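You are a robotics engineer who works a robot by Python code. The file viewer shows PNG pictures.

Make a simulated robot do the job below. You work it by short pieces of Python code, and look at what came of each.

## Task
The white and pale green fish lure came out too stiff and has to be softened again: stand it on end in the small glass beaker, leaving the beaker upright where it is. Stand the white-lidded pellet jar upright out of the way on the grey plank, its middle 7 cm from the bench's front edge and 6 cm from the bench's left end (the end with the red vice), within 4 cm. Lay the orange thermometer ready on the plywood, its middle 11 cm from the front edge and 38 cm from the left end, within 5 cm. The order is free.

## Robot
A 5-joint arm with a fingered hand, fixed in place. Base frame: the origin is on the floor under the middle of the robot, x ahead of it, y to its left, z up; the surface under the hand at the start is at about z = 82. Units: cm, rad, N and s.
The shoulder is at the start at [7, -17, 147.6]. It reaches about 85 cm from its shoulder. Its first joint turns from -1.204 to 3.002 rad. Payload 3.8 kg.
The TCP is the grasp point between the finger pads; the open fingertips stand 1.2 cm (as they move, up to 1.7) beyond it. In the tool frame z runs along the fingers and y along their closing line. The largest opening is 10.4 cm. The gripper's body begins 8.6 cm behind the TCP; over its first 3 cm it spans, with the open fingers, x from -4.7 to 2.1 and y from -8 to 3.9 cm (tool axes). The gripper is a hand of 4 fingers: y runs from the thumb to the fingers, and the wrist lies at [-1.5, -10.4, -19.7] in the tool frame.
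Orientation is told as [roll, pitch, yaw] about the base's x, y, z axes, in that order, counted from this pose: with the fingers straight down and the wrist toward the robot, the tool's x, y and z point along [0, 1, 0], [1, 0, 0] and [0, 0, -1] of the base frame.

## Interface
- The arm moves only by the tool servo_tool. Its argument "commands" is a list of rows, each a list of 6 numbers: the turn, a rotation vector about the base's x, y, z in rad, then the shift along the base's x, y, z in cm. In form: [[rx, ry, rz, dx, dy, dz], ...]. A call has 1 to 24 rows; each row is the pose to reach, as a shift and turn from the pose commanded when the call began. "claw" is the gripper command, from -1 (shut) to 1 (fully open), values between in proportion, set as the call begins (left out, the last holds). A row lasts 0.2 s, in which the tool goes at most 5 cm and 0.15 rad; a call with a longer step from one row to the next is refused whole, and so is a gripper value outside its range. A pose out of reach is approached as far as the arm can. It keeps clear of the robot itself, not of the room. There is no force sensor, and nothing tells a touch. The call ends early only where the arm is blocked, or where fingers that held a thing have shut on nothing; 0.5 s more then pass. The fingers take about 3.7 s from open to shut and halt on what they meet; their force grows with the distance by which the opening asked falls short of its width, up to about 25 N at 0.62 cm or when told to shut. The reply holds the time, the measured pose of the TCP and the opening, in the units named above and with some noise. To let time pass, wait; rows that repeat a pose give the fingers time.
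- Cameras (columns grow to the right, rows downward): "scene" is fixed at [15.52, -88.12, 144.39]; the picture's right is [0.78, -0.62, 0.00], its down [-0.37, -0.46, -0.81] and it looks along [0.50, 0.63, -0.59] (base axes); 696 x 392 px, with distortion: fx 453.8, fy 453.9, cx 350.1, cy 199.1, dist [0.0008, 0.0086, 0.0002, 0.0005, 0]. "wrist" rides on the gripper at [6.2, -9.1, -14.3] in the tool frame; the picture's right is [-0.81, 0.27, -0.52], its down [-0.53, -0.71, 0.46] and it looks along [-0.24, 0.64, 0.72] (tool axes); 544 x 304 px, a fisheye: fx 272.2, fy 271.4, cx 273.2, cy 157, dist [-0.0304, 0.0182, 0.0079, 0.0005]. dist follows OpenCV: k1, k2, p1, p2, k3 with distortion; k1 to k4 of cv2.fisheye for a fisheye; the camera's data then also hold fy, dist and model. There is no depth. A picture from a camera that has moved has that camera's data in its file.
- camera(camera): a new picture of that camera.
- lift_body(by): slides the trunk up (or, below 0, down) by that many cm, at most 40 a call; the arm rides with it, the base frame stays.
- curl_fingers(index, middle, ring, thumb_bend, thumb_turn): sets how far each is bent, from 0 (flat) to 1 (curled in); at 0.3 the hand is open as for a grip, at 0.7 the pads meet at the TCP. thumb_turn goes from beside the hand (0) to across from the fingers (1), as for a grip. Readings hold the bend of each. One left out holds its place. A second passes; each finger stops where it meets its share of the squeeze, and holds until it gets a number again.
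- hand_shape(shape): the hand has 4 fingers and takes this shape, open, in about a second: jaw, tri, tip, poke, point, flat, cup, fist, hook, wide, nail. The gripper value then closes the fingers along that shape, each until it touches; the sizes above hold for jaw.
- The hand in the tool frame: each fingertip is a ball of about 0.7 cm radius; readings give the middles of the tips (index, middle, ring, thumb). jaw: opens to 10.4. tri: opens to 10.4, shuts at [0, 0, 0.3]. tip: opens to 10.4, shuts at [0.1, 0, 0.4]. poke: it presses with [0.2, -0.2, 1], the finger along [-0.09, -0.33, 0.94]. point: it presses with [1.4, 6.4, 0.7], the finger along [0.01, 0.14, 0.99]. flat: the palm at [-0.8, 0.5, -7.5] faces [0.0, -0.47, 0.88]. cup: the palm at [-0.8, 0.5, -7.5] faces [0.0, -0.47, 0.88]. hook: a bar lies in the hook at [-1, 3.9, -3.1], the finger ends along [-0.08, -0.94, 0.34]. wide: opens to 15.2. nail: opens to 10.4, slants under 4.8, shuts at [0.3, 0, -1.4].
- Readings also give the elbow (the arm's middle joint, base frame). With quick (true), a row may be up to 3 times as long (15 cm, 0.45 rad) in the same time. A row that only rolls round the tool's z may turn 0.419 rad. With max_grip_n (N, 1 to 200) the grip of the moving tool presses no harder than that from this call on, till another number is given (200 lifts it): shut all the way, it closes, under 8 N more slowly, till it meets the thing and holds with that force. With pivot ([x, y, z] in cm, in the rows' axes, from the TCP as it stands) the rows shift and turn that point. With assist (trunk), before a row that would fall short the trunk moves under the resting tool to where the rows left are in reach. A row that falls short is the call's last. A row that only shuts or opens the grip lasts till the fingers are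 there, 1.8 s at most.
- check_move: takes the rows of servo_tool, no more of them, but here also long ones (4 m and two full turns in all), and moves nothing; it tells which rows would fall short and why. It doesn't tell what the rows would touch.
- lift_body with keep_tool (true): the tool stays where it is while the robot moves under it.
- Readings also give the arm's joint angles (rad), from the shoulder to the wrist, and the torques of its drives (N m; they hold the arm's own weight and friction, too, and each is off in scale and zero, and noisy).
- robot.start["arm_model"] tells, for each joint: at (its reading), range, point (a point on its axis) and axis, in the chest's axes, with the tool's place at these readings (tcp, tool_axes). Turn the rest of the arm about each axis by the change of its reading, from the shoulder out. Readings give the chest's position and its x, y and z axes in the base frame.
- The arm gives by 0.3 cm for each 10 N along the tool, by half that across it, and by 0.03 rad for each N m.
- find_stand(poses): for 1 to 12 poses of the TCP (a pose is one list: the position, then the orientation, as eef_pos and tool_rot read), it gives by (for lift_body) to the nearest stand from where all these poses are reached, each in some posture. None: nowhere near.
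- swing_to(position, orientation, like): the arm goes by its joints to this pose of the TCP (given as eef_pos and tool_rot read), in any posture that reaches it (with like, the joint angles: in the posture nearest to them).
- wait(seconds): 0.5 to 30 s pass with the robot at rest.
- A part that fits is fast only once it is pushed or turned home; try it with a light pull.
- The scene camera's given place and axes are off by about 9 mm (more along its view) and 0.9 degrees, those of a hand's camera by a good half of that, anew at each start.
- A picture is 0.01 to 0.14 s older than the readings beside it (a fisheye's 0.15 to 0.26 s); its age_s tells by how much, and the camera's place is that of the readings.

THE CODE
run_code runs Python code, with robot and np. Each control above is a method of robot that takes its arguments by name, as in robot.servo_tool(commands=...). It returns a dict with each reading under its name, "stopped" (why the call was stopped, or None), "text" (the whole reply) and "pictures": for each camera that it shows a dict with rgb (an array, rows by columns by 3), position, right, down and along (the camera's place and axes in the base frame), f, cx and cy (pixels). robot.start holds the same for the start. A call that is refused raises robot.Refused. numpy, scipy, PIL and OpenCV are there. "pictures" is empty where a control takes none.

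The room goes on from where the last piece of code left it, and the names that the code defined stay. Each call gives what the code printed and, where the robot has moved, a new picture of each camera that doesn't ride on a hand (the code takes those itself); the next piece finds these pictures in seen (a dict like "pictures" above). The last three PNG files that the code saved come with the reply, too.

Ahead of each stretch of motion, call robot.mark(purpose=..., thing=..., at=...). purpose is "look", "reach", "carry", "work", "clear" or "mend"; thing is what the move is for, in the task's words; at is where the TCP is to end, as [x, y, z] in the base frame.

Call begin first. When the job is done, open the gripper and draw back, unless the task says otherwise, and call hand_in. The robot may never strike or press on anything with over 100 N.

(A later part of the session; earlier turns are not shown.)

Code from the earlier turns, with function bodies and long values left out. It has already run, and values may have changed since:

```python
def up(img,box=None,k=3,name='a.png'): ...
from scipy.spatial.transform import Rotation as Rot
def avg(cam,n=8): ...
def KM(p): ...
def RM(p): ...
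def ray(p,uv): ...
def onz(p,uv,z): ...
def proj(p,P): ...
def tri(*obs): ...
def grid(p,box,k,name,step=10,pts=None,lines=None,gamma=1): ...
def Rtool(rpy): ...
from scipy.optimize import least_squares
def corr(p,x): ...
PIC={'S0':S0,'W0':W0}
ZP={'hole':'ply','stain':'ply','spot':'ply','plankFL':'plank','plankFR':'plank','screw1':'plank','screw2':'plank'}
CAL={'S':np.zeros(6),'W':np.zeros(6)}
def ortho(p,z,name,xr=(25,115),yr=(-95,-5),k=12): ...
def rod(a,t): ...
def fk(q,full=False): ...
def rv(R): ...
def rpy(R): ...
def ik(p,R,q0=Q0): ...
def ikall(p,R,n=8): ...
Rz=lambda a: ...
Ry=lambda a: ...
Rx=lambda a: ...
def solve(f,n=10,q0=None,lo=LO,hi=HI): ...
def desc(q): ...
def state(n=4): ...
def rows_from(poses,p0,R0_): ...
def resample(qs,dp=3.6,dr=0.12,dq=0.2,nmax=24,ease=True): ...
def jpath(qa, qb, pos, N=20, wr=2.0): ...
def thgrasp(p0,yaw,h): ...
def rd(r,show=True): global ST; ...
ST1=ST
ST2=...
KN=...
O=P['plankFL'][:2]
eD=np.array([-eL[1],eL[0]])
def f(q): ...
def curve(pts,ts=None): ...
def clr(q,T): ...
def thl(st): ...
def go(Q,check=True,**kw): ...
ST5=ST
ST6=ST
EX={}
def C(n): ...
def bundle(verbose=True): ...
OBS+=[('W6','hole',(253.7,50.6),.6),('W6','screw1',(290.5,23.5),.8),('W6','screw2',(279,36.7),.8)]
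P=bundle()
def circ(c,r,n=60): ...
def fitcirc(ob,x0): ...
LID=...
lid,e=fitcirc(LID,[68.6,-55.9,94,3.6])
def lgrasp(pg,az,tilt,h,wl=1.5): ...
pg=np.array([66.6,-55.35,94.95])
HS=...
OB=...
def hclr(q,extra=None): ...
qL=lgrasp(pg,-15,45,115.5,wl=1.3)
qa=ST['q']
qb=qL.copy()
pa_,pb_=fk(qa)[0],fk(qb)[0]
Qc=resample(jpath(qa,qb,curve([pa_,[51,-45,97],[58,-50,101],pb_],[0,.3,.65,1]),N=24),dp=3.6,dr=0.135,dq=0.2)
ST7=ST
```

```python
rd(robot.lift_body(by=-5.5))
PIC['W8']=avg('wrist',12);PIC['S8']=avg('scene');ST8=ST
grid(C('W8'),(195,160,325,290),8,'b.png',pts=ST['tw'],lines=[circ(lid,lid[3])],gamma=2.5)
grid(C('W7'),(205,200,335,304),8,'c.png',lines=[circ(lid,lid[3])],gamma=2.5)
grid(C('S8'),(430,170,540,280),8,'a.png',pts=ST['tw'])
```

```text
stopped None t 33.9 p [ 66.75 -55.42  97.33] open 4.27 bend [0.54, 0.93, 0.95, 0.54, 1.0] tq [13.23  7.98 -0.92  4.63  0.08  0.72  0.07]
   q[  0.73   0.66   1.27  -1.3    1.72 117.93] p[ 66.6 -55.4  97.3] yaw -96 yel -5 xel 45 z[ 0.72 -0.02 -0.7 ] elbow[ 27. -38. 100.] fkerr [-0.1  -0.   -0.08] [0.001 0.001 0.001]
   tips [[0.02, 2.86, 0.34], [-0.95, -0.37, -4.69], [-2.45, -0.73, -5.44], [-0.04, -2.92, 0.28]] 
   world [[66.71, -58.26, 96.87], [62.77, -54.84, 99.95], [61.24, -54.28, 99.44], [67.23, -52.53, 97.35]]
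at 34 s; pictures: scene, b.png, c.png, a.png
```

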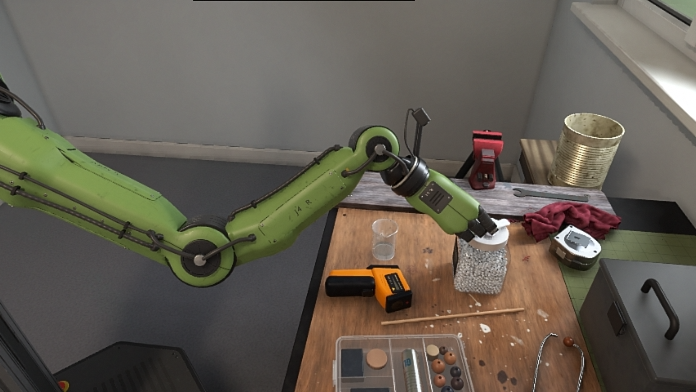

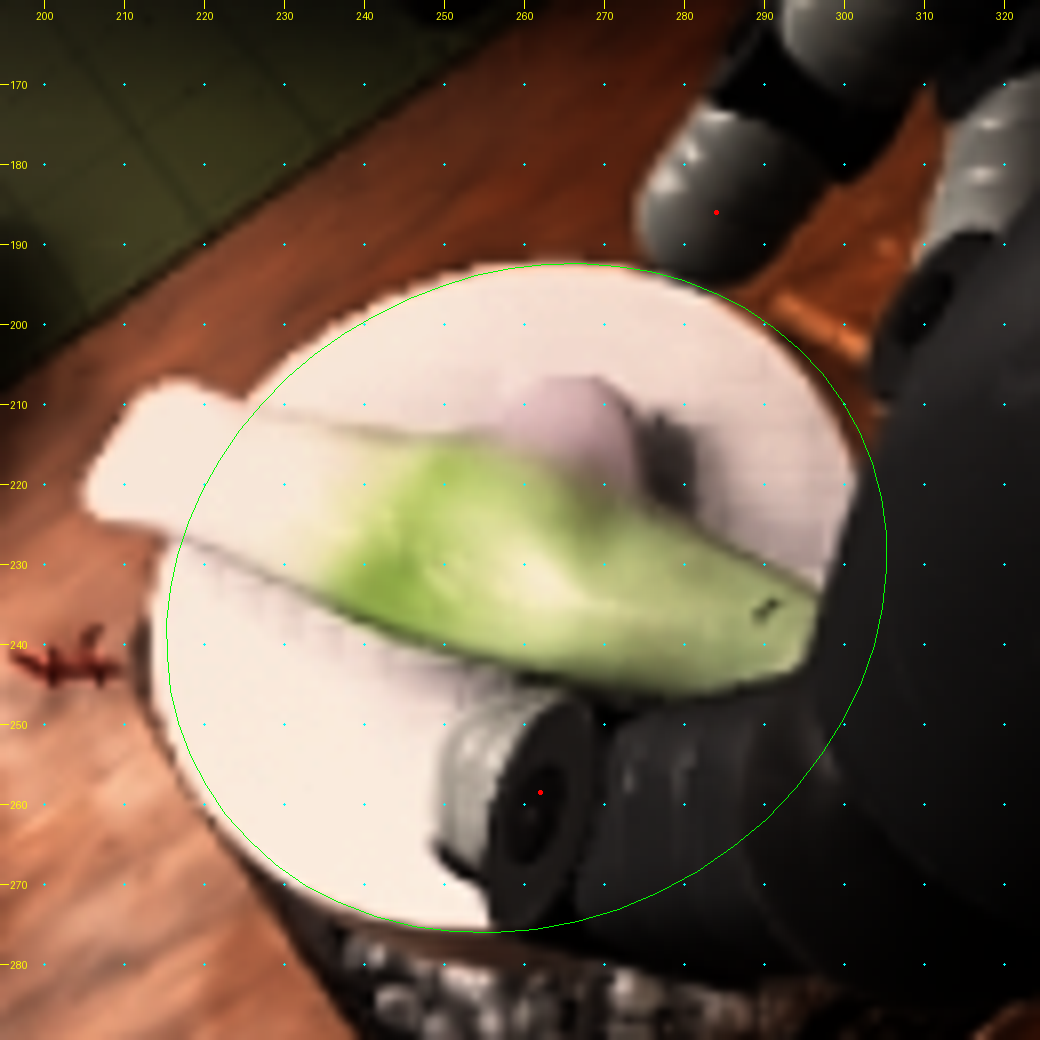

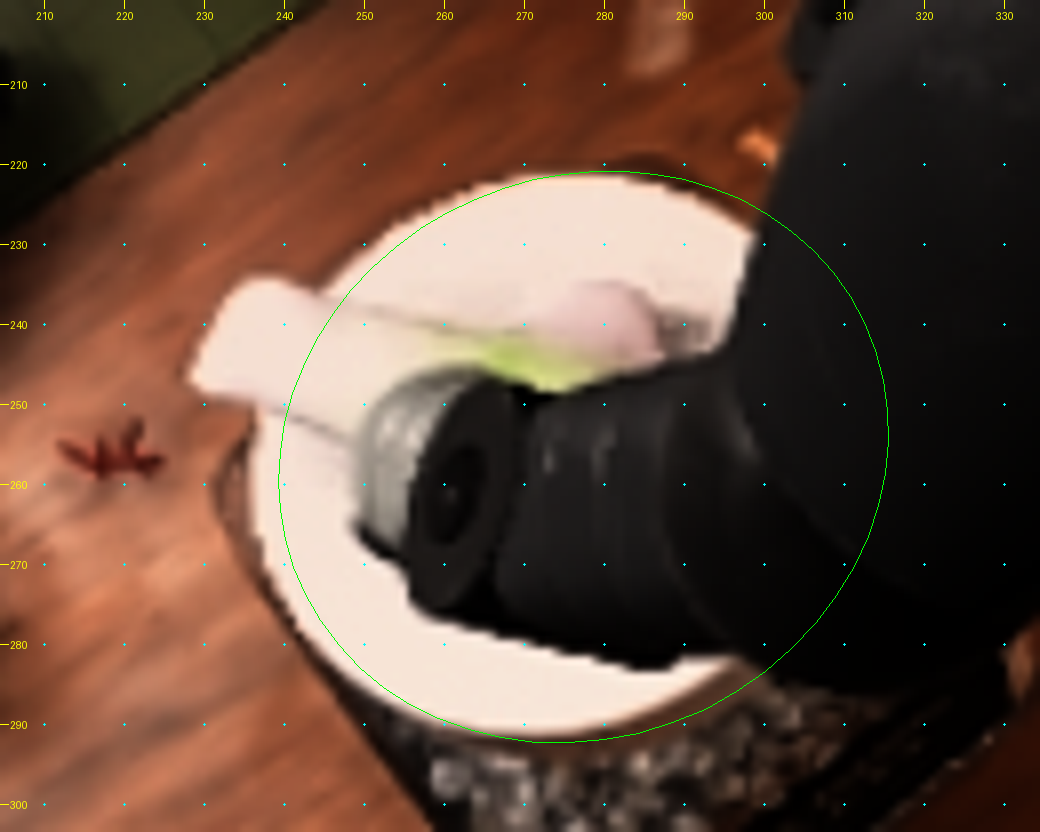

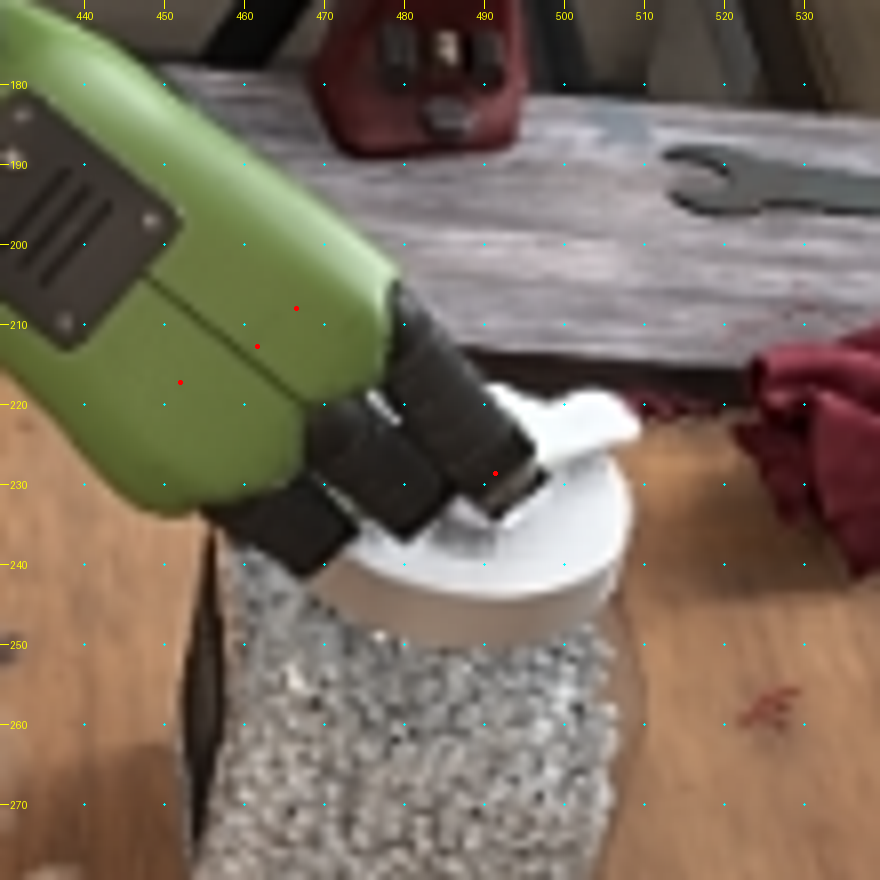

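```python
OBS+=[('W7','red',(218.7,256.8),.8),('W8','red',(203.3,242.6),.8),('S0','red',(525.7,257.8),.7)]
ZP['red']='ply'
KN+=[('W8',ST8['tw'][0],(283.3,186),1)]
P=bundle()
LID['W8']=[(213.3,238),(215.5,227.5),(226,209),(240,198),(262,192),(282,196),(295,206.5),(301,218),(220,258),(234,271),(250,275.5)]
LID['W7']=[(235.8,258),(245,236),(260,224.5),(277,221),(296,226.5),(240,274),(252,286.5),(272,291.3),(292,285)]
lid,e=fitcirc(LID,lid);print(lid,e)
print('tailL',tri((C('S6'),(503,218.3)),(C('W8'),(205.3,223)),(C('W7'),(228.5,247.7))))
print('tailR',tri((C('S6'),(509.5,223)),(C('W8'),(213.5,207.7)),(C('W7'),(235.5,234.3))))
print('fin',tri((C('S6'),(493.8,235.3)),(C('W8'),(267,206.3)),(C('W7'),(280.5,234.6))))
print('eye',tri((C('S6'),(468,231.8)),(C('W8'),(290.3,235.7))),tri((C('S6'),(472.3,230.3)),(C('W8'),(290.3,235.7))))
ortho(C('W8'),lid[2]+.55,'a.png',(62,76),(-63,-49),60);ortho(C('S6'),lid[2]+.55,'b.png',(62,76),(-63,-49),60)
```

```text
{'S': array([ 0.012,  0.011,  0.006, -0.625,  0.118, -1.402]), 'W': array([-0.004, -0.008, -0.003, -0.268, -0.466,  0.258])} [82.089 83.605] 19.785581341279627
{'beakerbot': [59.76, -40.55, 82.35], 'beakertop': [59.81, -40.43, 88.84], 'dot': [76.83, -41.29, 82.08], 'dowel': [48.08, -53.39, 82.44], 'hole': [61.04, -25.96, 82.08], 'label': [80.33, -35.71, 87.49], 'plankFL': [69.6, -12.64, 83.62], 'plankFR': [60.33, -21.76, 83.59], 'red': [81.14, -58.79, 82.1], 'screw1': [69.87, -17.83, 83.59], 'screw2': [65.28, -22.43, 83.61], 'spot': [62.9, -51.84, 82.09], 'stain': [67.33, -45.38, 82.09]}
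[('W0', 'known', array([-0.7,  1.3])), ('W2', 'known', array([-0.6, -2.2])), ('W2', 'known', array([ 0.6, -1.8]))]
[ 69.384 -55.993  93.72    3.747] [ 0.4  0.2  0.2 -0.3 -0.8 -0.3  0.1 -0.3 -0.4  0.5  0.5  1.   1.5  1.1
  0.8  1.5 -0.4  0.  -0.5 -0.3  0.   0.1  0.  -0.2 -0.  -0.8  0.1  0.6
  0.9  0.2  0.1 -0.4 -1.1  0.3  0.2 -0.2 -0.9]
tailL (array([ 73.83, -56.1 ,  94.21]), array([0.19, 0.08, 0.13]))
tailR (array([ 73.44, -57.65,  94.29]), array([0.1 , 0.04, 0.07]))
fin (array([ 68.73, -57.97,  94.2 ]), array([0.08, 0.09, 0.12]))
eye (array([ 65.99, -55.04,  94.57]), array([0.4, 0.4])) (array([ 66.27, -55.24,  94.72]), array([0.03, 0.03]))
at 34 s; pictures: a.png, b.png
```

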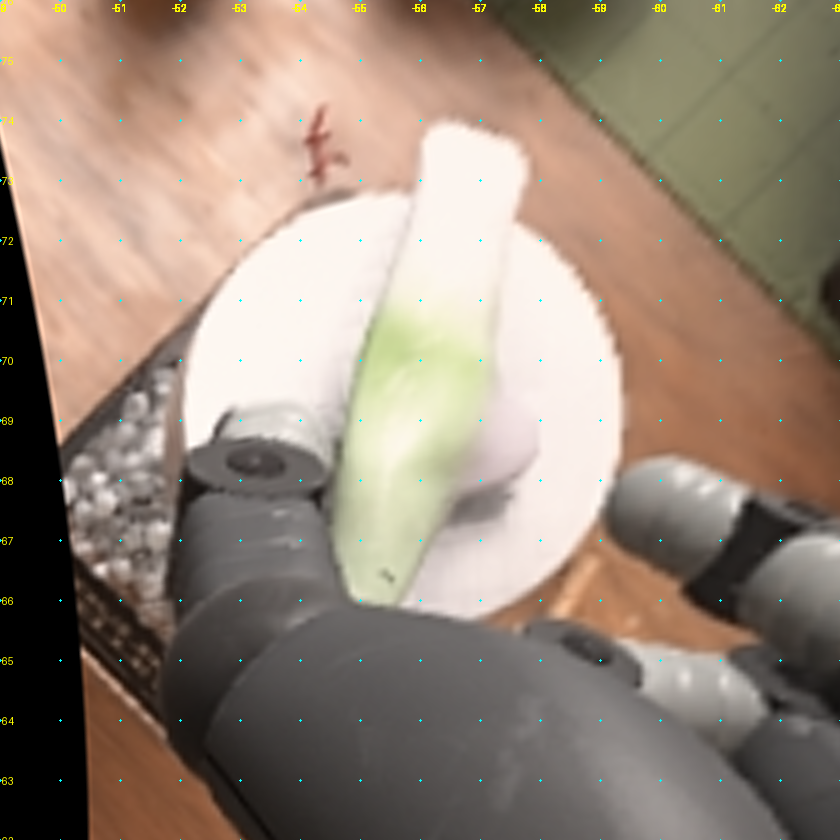

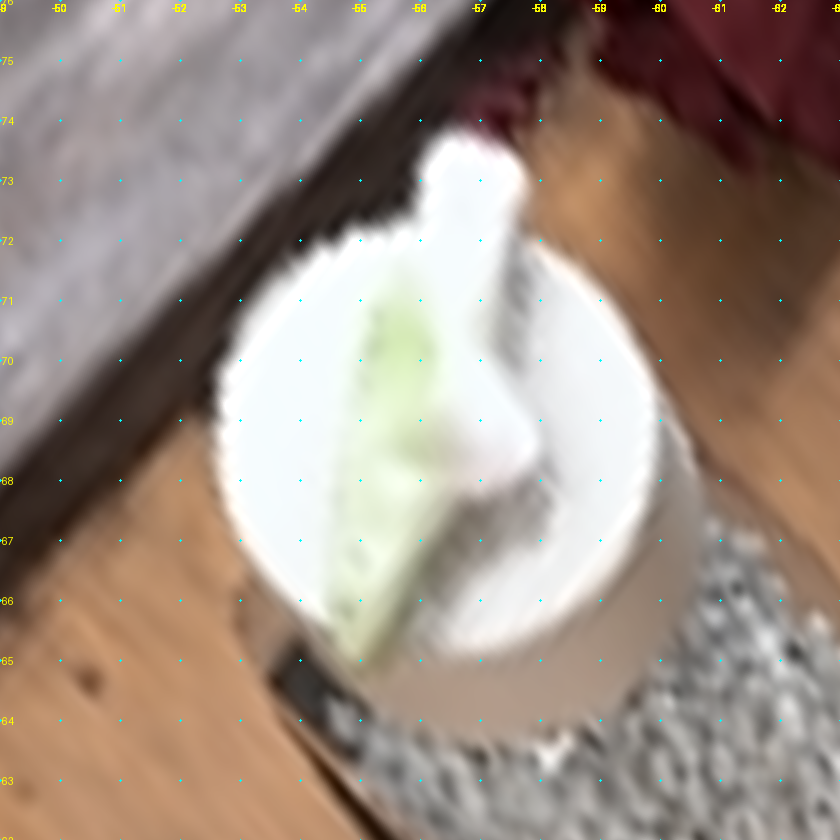

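```python
off=np.array([-0.08,0.03,0.0])
def lg2(pg,yel,tilt,h):
    def f(q):
        p,R=fk(q); return np.r_[60*(p-pg),150*(R[2,1]-np.sin(np.radians(yel))),150*(R[2,0]-np.sin(np.radians(tilt))),20*(q[5]-h)]
    return solve(f,1,ST['q'])[0][1]
qL=lg2(np.array([66.75,-56.05,94.83])+off,-1.5,45,ST['q'][5]);print(desc(qL))
qa=ST['q'];Qc=[qa+(qL-qa)*s for s in(.25,.55,.8,.93,1)]
go(Qc)
PIC['W9']=avg('wrist',12);PIC['S9']=avg('scene');ST9=ST
grid(C('W9'),(190,160,320,290),8,'b.png',pts=ST['tw'],lines=[circ(lid,lid[3])],gamma=2)
grid(C('S9'),(430,180,540,290),8,'a.png',pts=ST['tw'],lines=[circ(lid,lid[3])])
```

```text
q[  0.68   0.66   1.24  -1.19   1.68 117.93] p[ 66.7 -56.   94.8] yaw -93 yel -1 xel 45 z[ 0.71 -0.02 -0.71] elbow[ 26. -38.  99.]
stopped None t 35.4 p [ 66.62 -56.06  94.88] open 4.31 bend [0.54, 0.93, 0.95, 0.54, 1.0] tq [13.22  7.28 -0.74  4.19  0.05  0.39 -0.01]
   q[  0.68   0.66   1.24  -1.19   1.68 117.93] p[ 66.6 -56.   94.7] yaw -93 yel -2 xel 45 z[ 0.71 -0.02 -0.71] elbow[ 26. -38.  99.] fkerr [ 0.02  0.07 -0.15] [0.001 0.002 0.001]
   tips [[0.02, 2.86, 0.34], [-0.95, -0.37, -4.69], [-2.45, -0.73, -5.44], [0.06, -2.85, 0.32]] 
   world [[66.73, -58.92, 94.58], [62.65, -55.56, 97.53], [61.08, -55.11, 97.01], [67.03, -53.22, 94.77]]
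  aim q[  0.68   0.66   1.24  -1.19   1.68 117.93] p[ 66.7 -56.   94.8] yaw -93 yel -1 xel 45 z[ 0.71 -0.02 -0.71] elbow[ 26. -38.  99.]
at 35 s; pictures: scene, b.png, a.png
```

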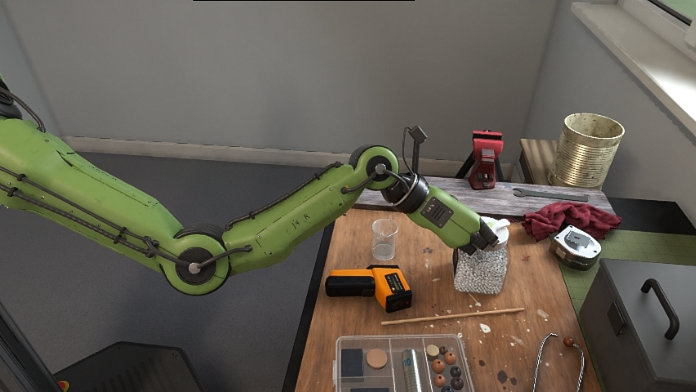

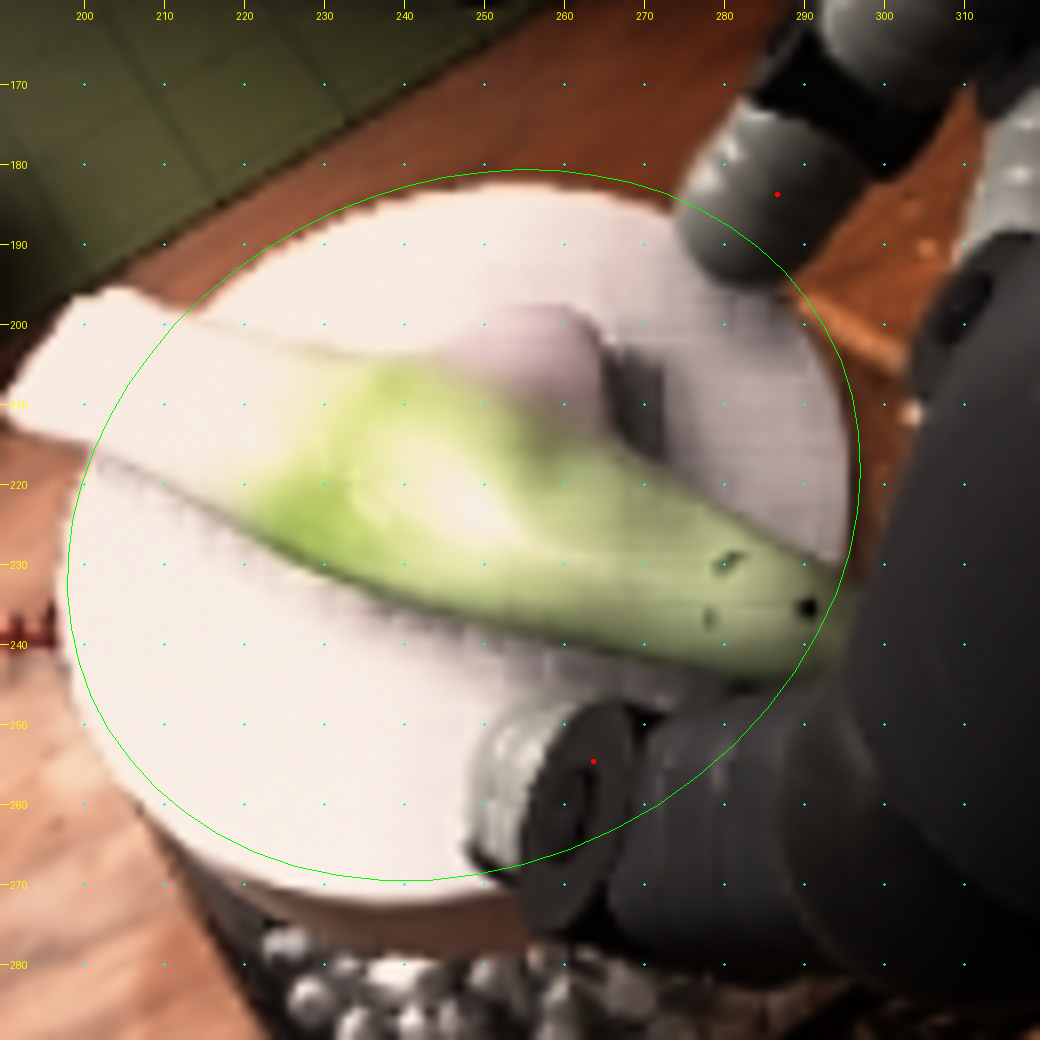

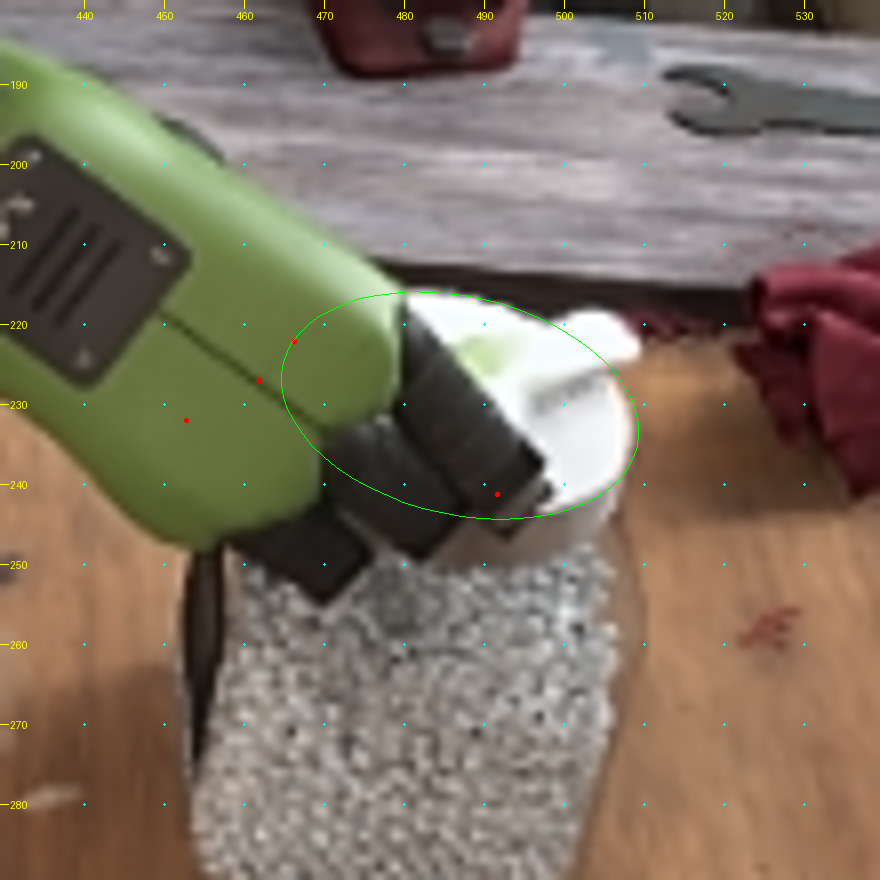

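```python
rd(robot.servo_tool(commands=[[0]*6],claw=-1,max_grip_n=6))
PIC['W10']=avg('wrist',12);PIC['S10']=avg('scene');ST10=ST
grid(C('W10'),(180,160,310,290),8,'b.png',pts=ST['tw'],lines=[circ(lid,lid[3])],gamma=1.5)
grid(C('S10'),(430,180,540,290),8,'a.png',pts=ST['tw'],lines=[circ(lid,lid[3])])
```

```text
stopped None t 38.1 p [ 66.48 -56.15  94.88] open 2.42 bend [0.57, 0.97, 0.98, 0.65, 1.0] tq [13.58  7.3  -0.58  4.58  0.03  0.7   0.03]
   q[  0.68   0.66   1.24  -1.19   1.68 117.93] p[ 66.6 -56.1  94.8] yaw -93 yel -2 xel 45 z[ 0.71 -0.02 -0.71] elbow[ 26. -38.  99.] fkerr [ 0.11  0.08 -0.04] [ 0.    -0.001  0.001]
   tips [[0.03, 2.39, 0.44], [-0.86, -0.42, -5.32], [-2.48, -0.72, -5.98], [0.12, -0.77, 0.19]] 
   world [[66.69, -58.55, 94.53], [62.14, -55.58, 98.05], [60.54, -55.18, 97.38], [66.74, -55.39, 94.85]]
at 38 s; pictures: scene, b.png, a.png
```

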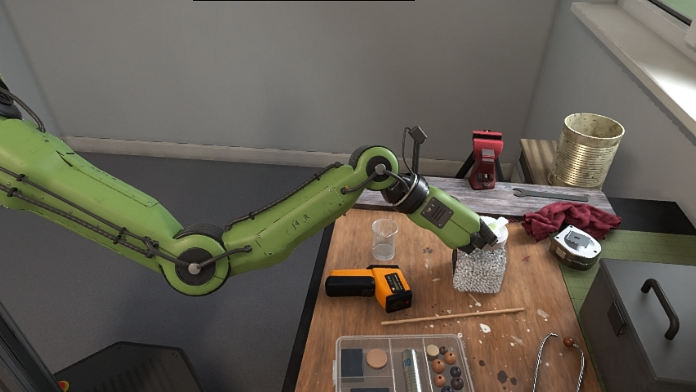

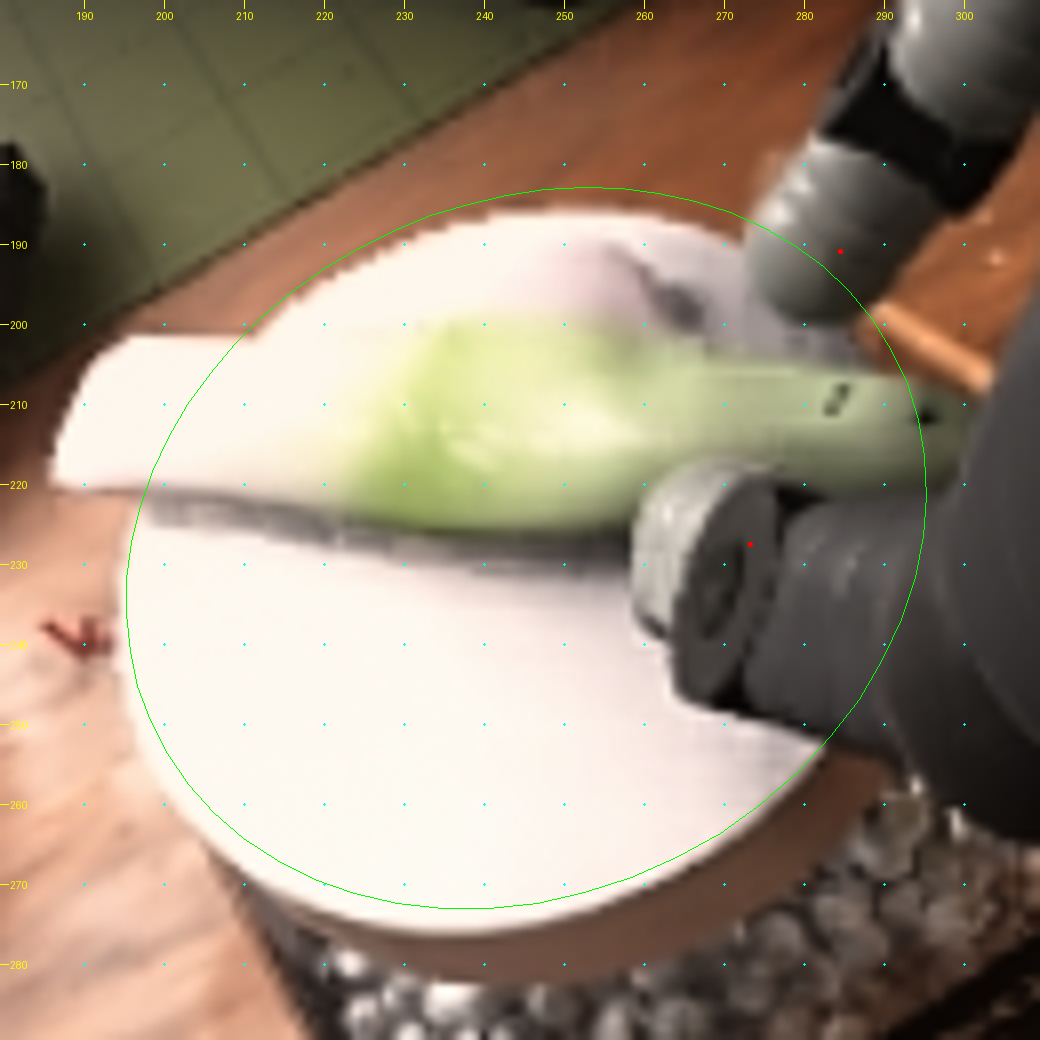

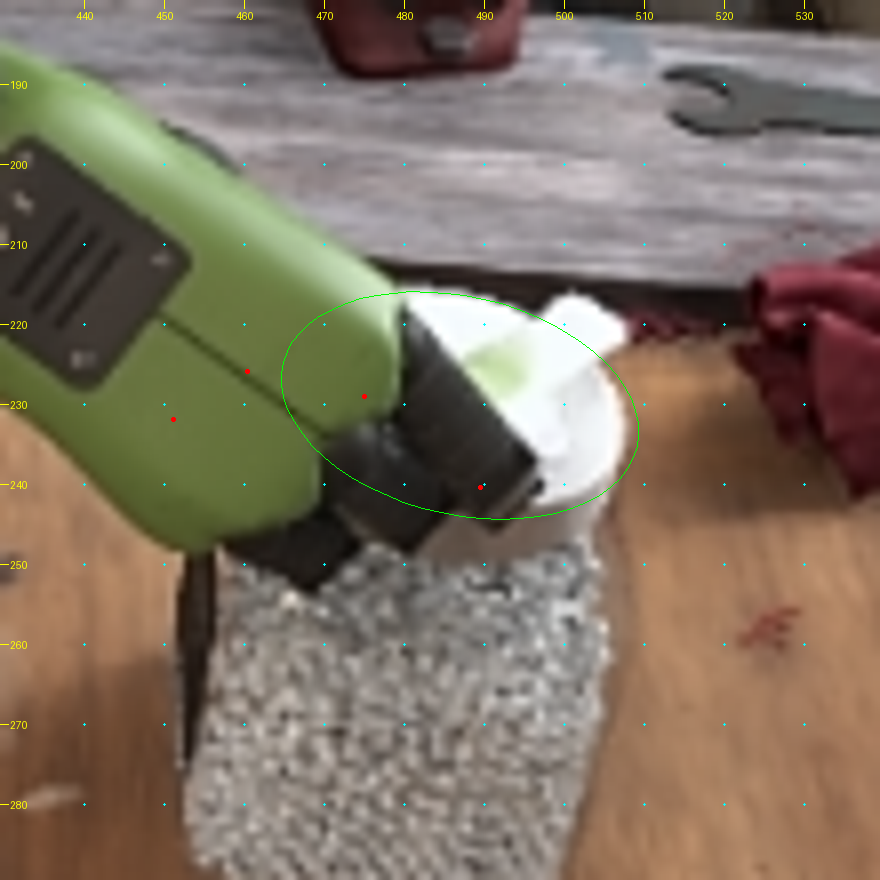

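```python
robot.mark(purpose='mend',thing='white and pale green fish lure',at=[66.6,-56.1,95.1])
rd(robot.servo_tool(commands=[[0,0,0,0,0,0.22]]*4))
PIC['W11']=avg('wrist',12);PIC['S11']=avg('scene');ST11=ST
grid(C('W11'),(180,160,310,290),8,'b.png',pts=ST['tw'],lines=[circ(lid,lid[3])],gamma=1.5)
grid(C('S11'),(430,180,540,290),8,'a.png',pts=ST['tw'],lines=[circ(lid,lid[3])])
```

```text
stopped stopped in row 4: the held thing left the tool; the commanded pose is now the measured one t 39.3 p [ 66.79 -56.04  94.94] open 1.65 bend [0.6, 0.93, 0.95, 0.68, 1.0] tq [13.    8.21 -0.5   4.98  0.06  0.65  0.09]
   q[  0.69   0.66   1.24  -1.19   1.67 117.93] p[ 66.7 -56.1  94.9] yaw -93 yel -2 xel 45 z[ 0.71 -0.02 -0.71] elbow[ 26. -38.  99.] fkerr [-0.07 -0.02  0.01] [0.002 0.001 0.002]
   tips [[0.01, 1.92, 0.41], [-0.89, -0.42, -4.59], [-2.51, -0.7, -5.65], [-0.04, -0.98, 0.31]] 
   world [[66.99, -57.96, 94.61], [62.94, -55.49, 97.57], [61.06, -55.1, 97.18], [67.03, -55.07, 94.72]]
at 39 s; pictures: scene, b.png, a.png
```

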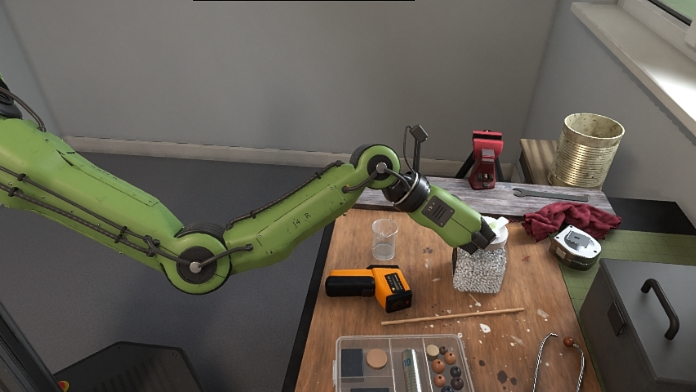

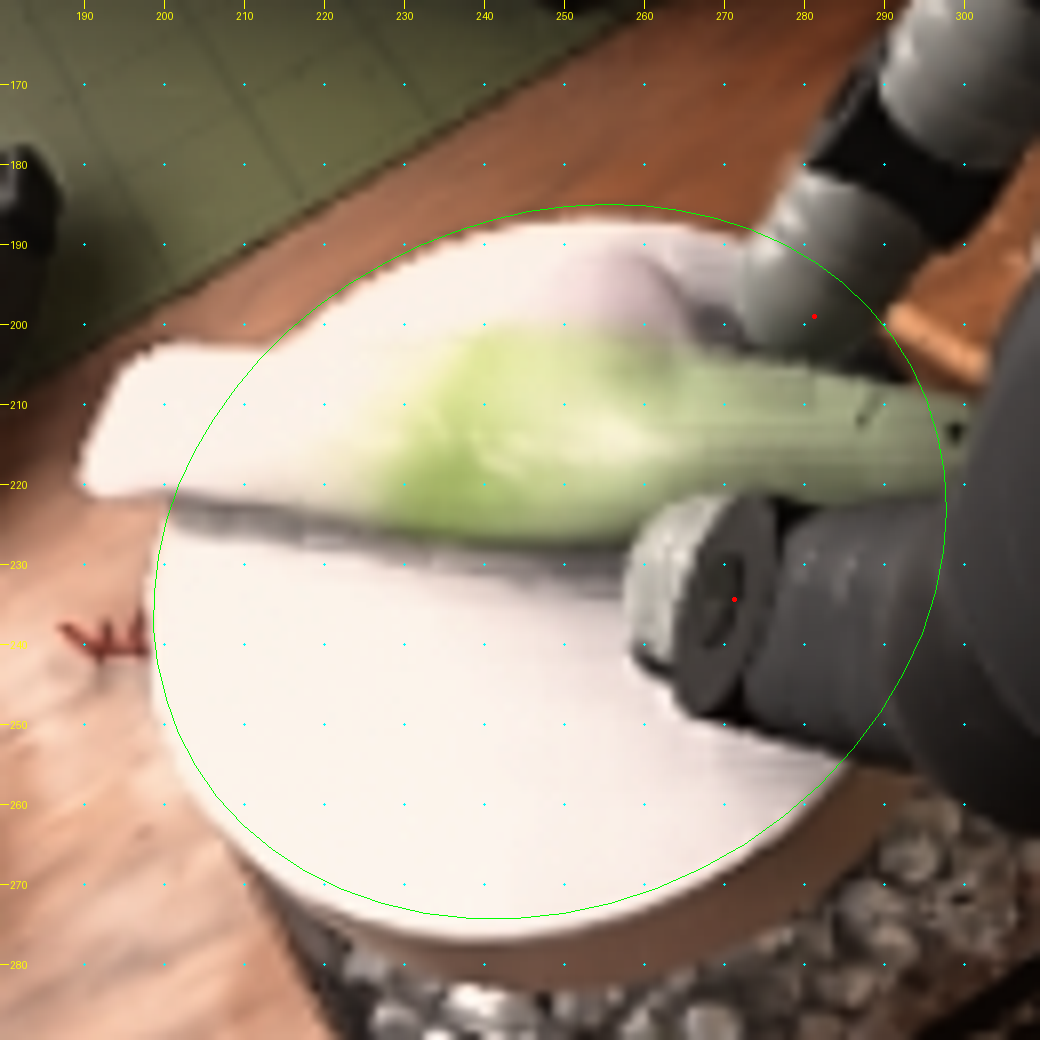

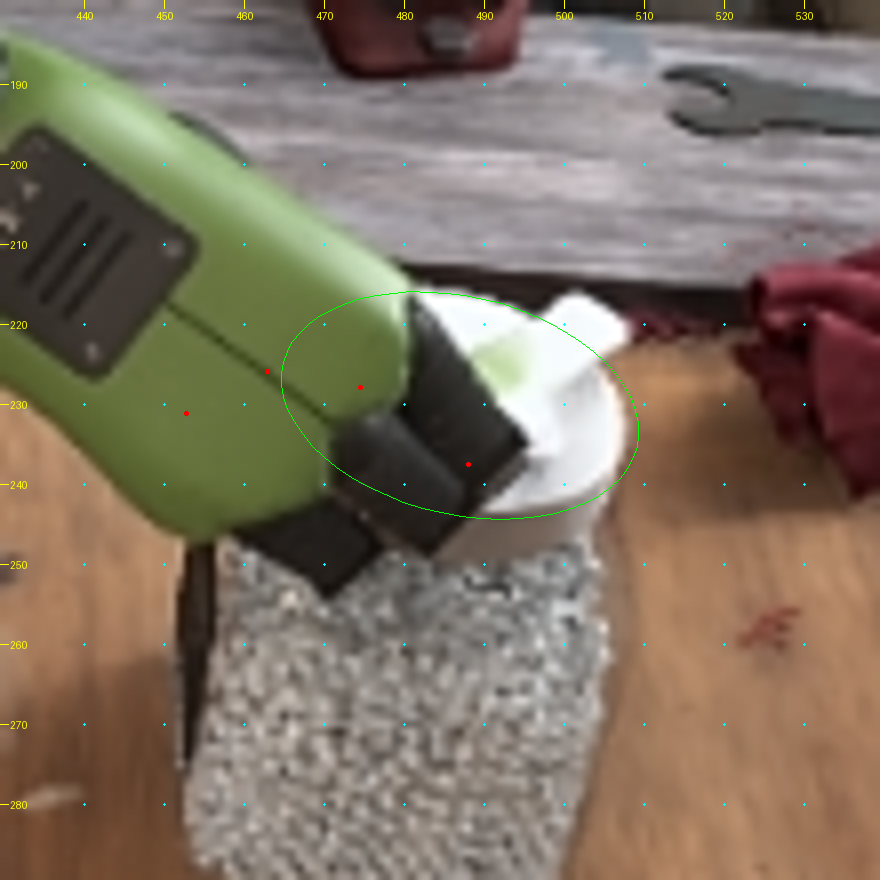

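```python
rd(robot.servo_tool(commands=[[0,0,0,0,0,0.08]]*6,claw=-1,max_grip_n=6))
PIC['W12']=avg('wrist',12);PIC['S12']=avg('scene');ST12=ST
grid(C('W12'),(180,160,310,290),8,'b.png',pts=ST['tw'],lines=[circ(lid,lid[3])],gamma=1.5)
grid(C('S12'),(430,180,540,290),8,'a.png',pts=ST['tw'],lines=[circ(lid,lid[3])])
```

```text
stopped None t 41.6 p [ 66.83 -56.03  95.15] open 1.09 bend [0.65, 0.97, 0.99, 0.72, 1.0] tq [12.93  7.04 -0.83  4.13  0.04  0.42  0.04]
   q[  0.69   0.66   1.24  -1.2    1.67 117.93] p[ 66.8 -56.   95.1] yaw -93 yel -2 xel 45 z[ 0.71 -0.01 -0.71] elbow[ 26. -38.  99.] fkerr [-0.05  0.03 -0.09] [ 0.     0.001 -0.002]
   tips [[0.09, 1.39, 0.36], [-0.89, -0.22, -5.25], [-2.55, -0.64, -6.13], [-0.03, -0.47, 0.21]] 
   world [[67.08, -57.43, 94.92], [62.5, -55.69, 98.24], [60.73, -55.17, 97.7], [66.98, -55.56, 94.99]]
at 42 s; pictures: scene, b.png, a.png
```

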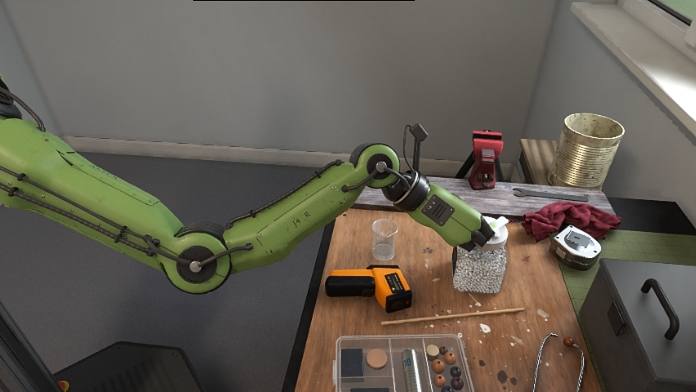

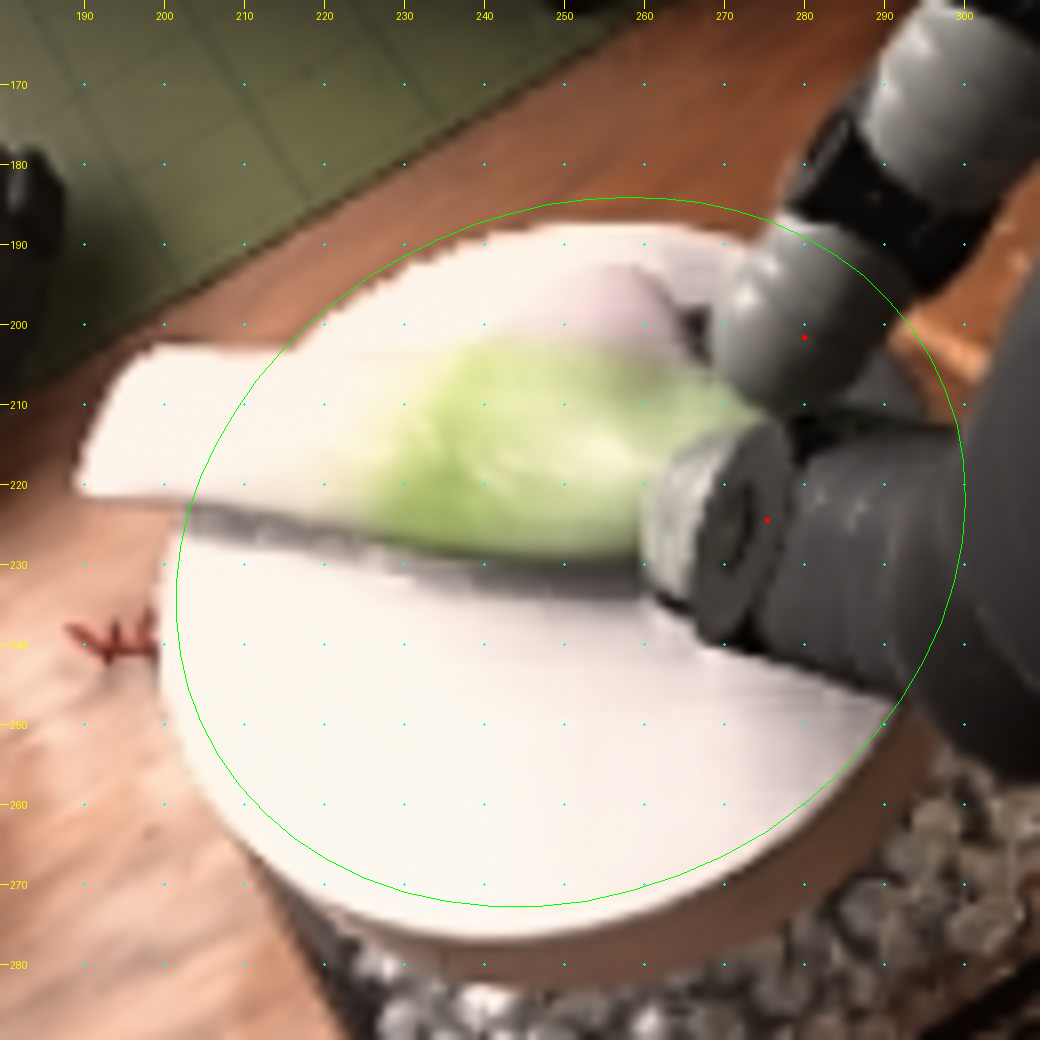

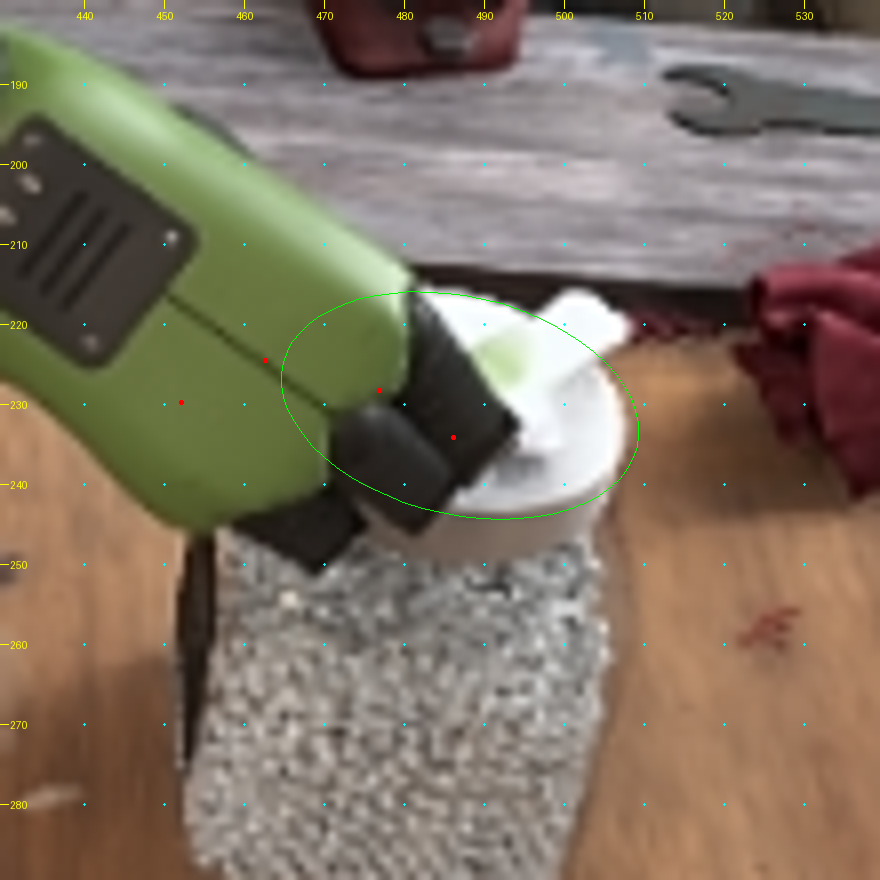

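```python
def campose(n,st):
    # camera pose from joint readings and measured pose, averaged with the picture's own
    p=dict(PIC[n]); pf,Rf=fk(st['q']); pp=(pf+np.array([0.04,-0.03,0.02])+st['p'])/2; R=Rot.from_matrix([Rf,st['R']]).mean().as_matrix()
    p['position']=pp+R@CT; p['right'],p['down'],p['along']=(R@CR.T).T
    return corr(p,CAL['W'])
prs=[('W1',ST1),('W2',ST2),('W5',ST5),('W6',ST6),('W7',ST7),('W8',ST8),('W9',ST9),('W10',ST10),('W11',ST11),('W12',ST12)]
cts=np.array([s['R'].T@(PIC[n]['position']-s['p']) for n,s in prs]);CT=cts.mean(0);print(CT,cts.std(0))
CR=Rot.from_matrix([RM(PIC[n])@s['R'] for n,s in prs]).mean().as_matrix()
c9,c10,c11,c12=[campose(n,s) for n,s in prs[-4:]]
ortho(c11,94.3,'a.png',(62,76),(-63,-49),60);ortho(c12,94.3,'b.png',(62,76),(-63,-49),60)
grid(c12,(245,180,315,250),14,'c.png',pts=ST['tw'],gamma=0.55)
print(tri((c9,(280.6,229.8)),(campose('W8',ST8),(290.3,235.7)),(C('S6'),(472.3,230.3))),tri((c9,(290.3,235.5)),(C('S6'),(468,231.8))))
for s in(ST9,ST10,ST11,ST12):
    p,R=fk(s['q']);print((p+s['tips']@R.T)[[0,3]].round(2).tolist(),s['tw'][[0,3]].round(2).tolist())
```

```text
[  6.223  -9.034 -14.229] [0.111 0.088 0.103]
(array([ 66.34, -55.2 ,  94.65]), array([0.02, 0.05, 0.03])) (array([ 65.65, -54.89,  94.48]), array([0.03, 0.03]))
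[[66.76, -58.85, 94.42], [67.05, -53.15, 94.62]] [[66.73, -58.92, 94.58], [67.03, -53.22, 94.77]]
[[66.8, -58.46, 94.49], [66.85, -55.31, 94.81]] [[66.69, -58.55, 94.53], [66.74, -55.39, 94.85]]
[[66.92, -57.98, 94.61], [66.96, -55.08, 94.73]] [[66.99, -57.96, 94.61], [67.03, -55.07, 94.72]]
[[67.03, -57.4, 94.83], [66.93, -55.53, 94.9]] [[67.08, -57.43, 94.92], [66.98, -55.56, 94.99]]
at 42 s; pictures: a.png, b.png, c.png
```

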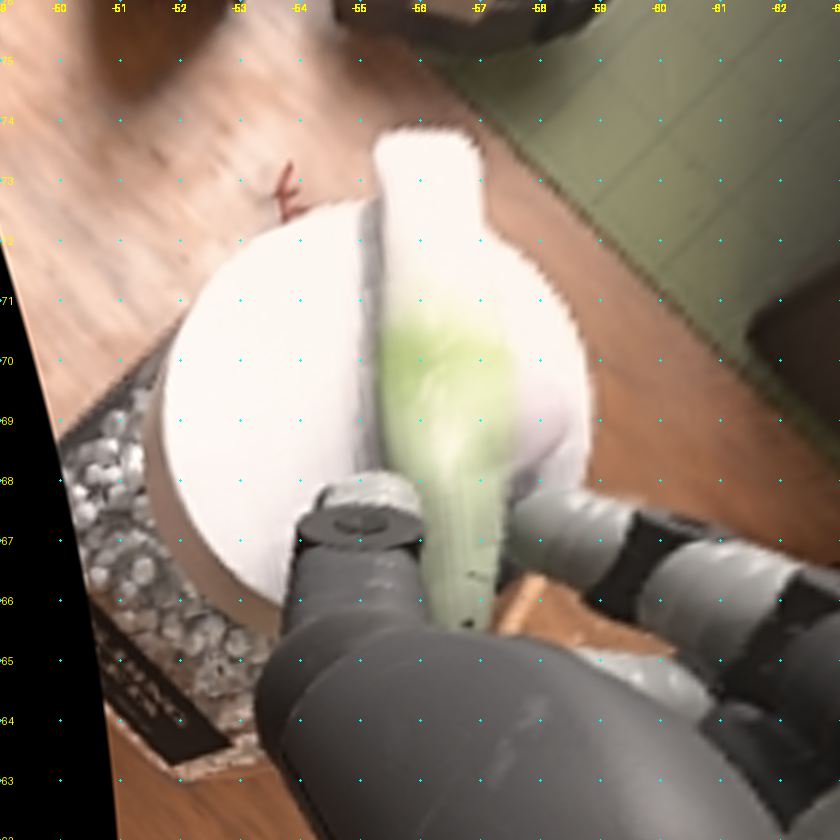

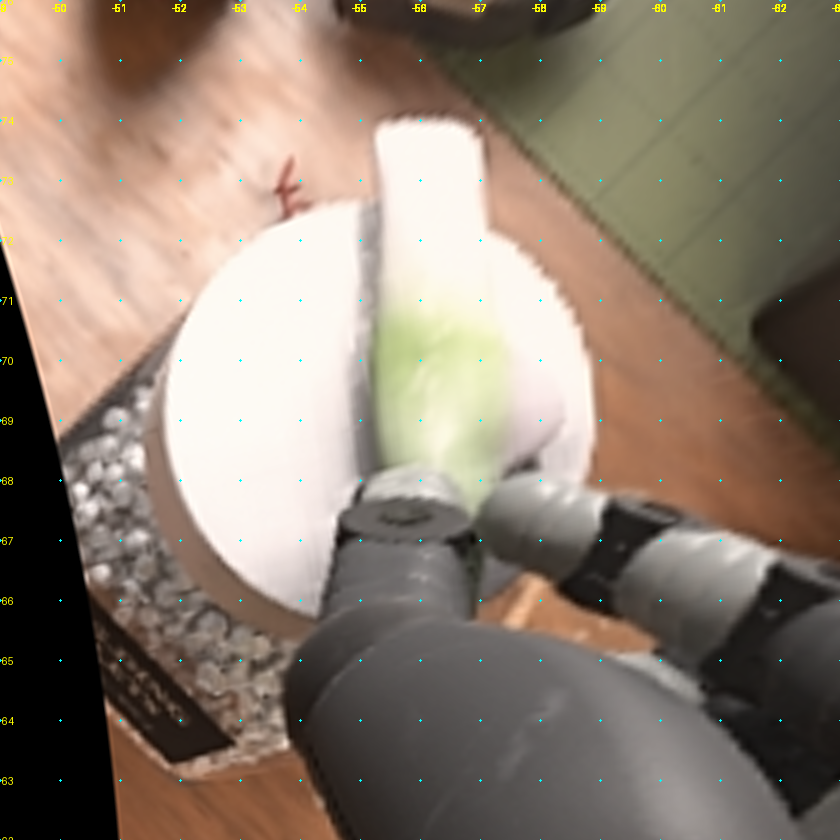

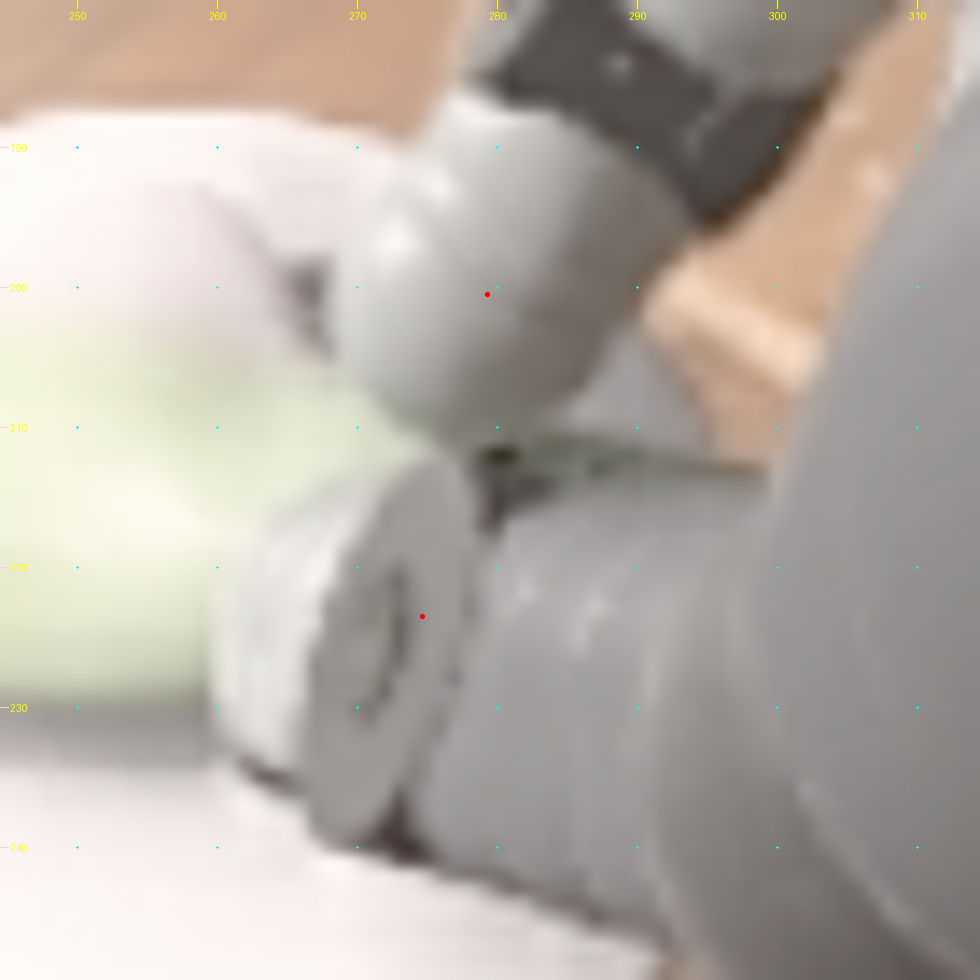

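```python
qL=lg2(np.array([67.1,-56.3,94.85])+[-0.04,0.03,-0.03],0,45,ST['q'][5]);print(desc(qL))
robot.mark(purpose='mend',thing='white and pale green fish lure',at=[67.1,-56.3,94.85])
qa=ST['q'];Qc=[qa+(qL-qa)*s for s in(0,0,0,0.15,.5,.85,1)]
go(Qc,claw=-0.54,max_grip_n=10)
PIC['W13']=avg('wrist',12);PIC['S13']=avg('scene');ST13=ST
c13=campose('W13',ST)
grid(c13,(180,160,310,290),8,'b.png',pts=ST['tw'],lines=[circ(lid,lid[3])],gamma=1.5);ortho(c13,94.3,'a.png',(62,76),(-63,-49),60)
```

```text
q[  0.69   0.66   1.22  -1.15   1.64 117.93] p[ 67.1 -56.3  94.8] yaw -91 yel 0 xel 45 z[ 0.71 -0.01 -0.71] elbow[ 26. -38.  99.]
stopped None t 44.5 p [ 67.01 -56.26  94.9 ] open 2.49 bend [0.61, 0.93, 0.95, 0.62, 1.0] tq [13.35  6.88 -0.43  4.24  0.08  0.5   0.01]
   q[  0.69   0.66   1.22  -1.16   1.64 117.93] p[ 67.1 -56.2  94.9] yaw -91 yel -0 xel 45 z[ 0.71 -0.01 -0.71] elbow[ 26. -38.  99.] fkerr [ 0.07  0.05 -0.02] [ 0.003 -0.002 -0.   ]
   tips [[0.08, 1.97, 0.26], [-0.77, -0.39, -4.68], [-2.45, -0.71, -5.58], [0.14, -2.01, 0.36]] 
   world [[67.21, -58.23, 94.78], [63.17, -55.79, 97.67], [61.35, -55.43, 97.13], [67.4, -54.26, 94.74]]
  aim q[  0.69   0.66   1.22  -1.15   1.64 117.93] p[ 67.1 -56.3  94.8] yaw -91 yel 0 xel 45 z[ 0.71 -0.01 -0.71] elbow[ 26. -38.  99.]
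at 44 s; pictures: scene, b.png, a.png
```

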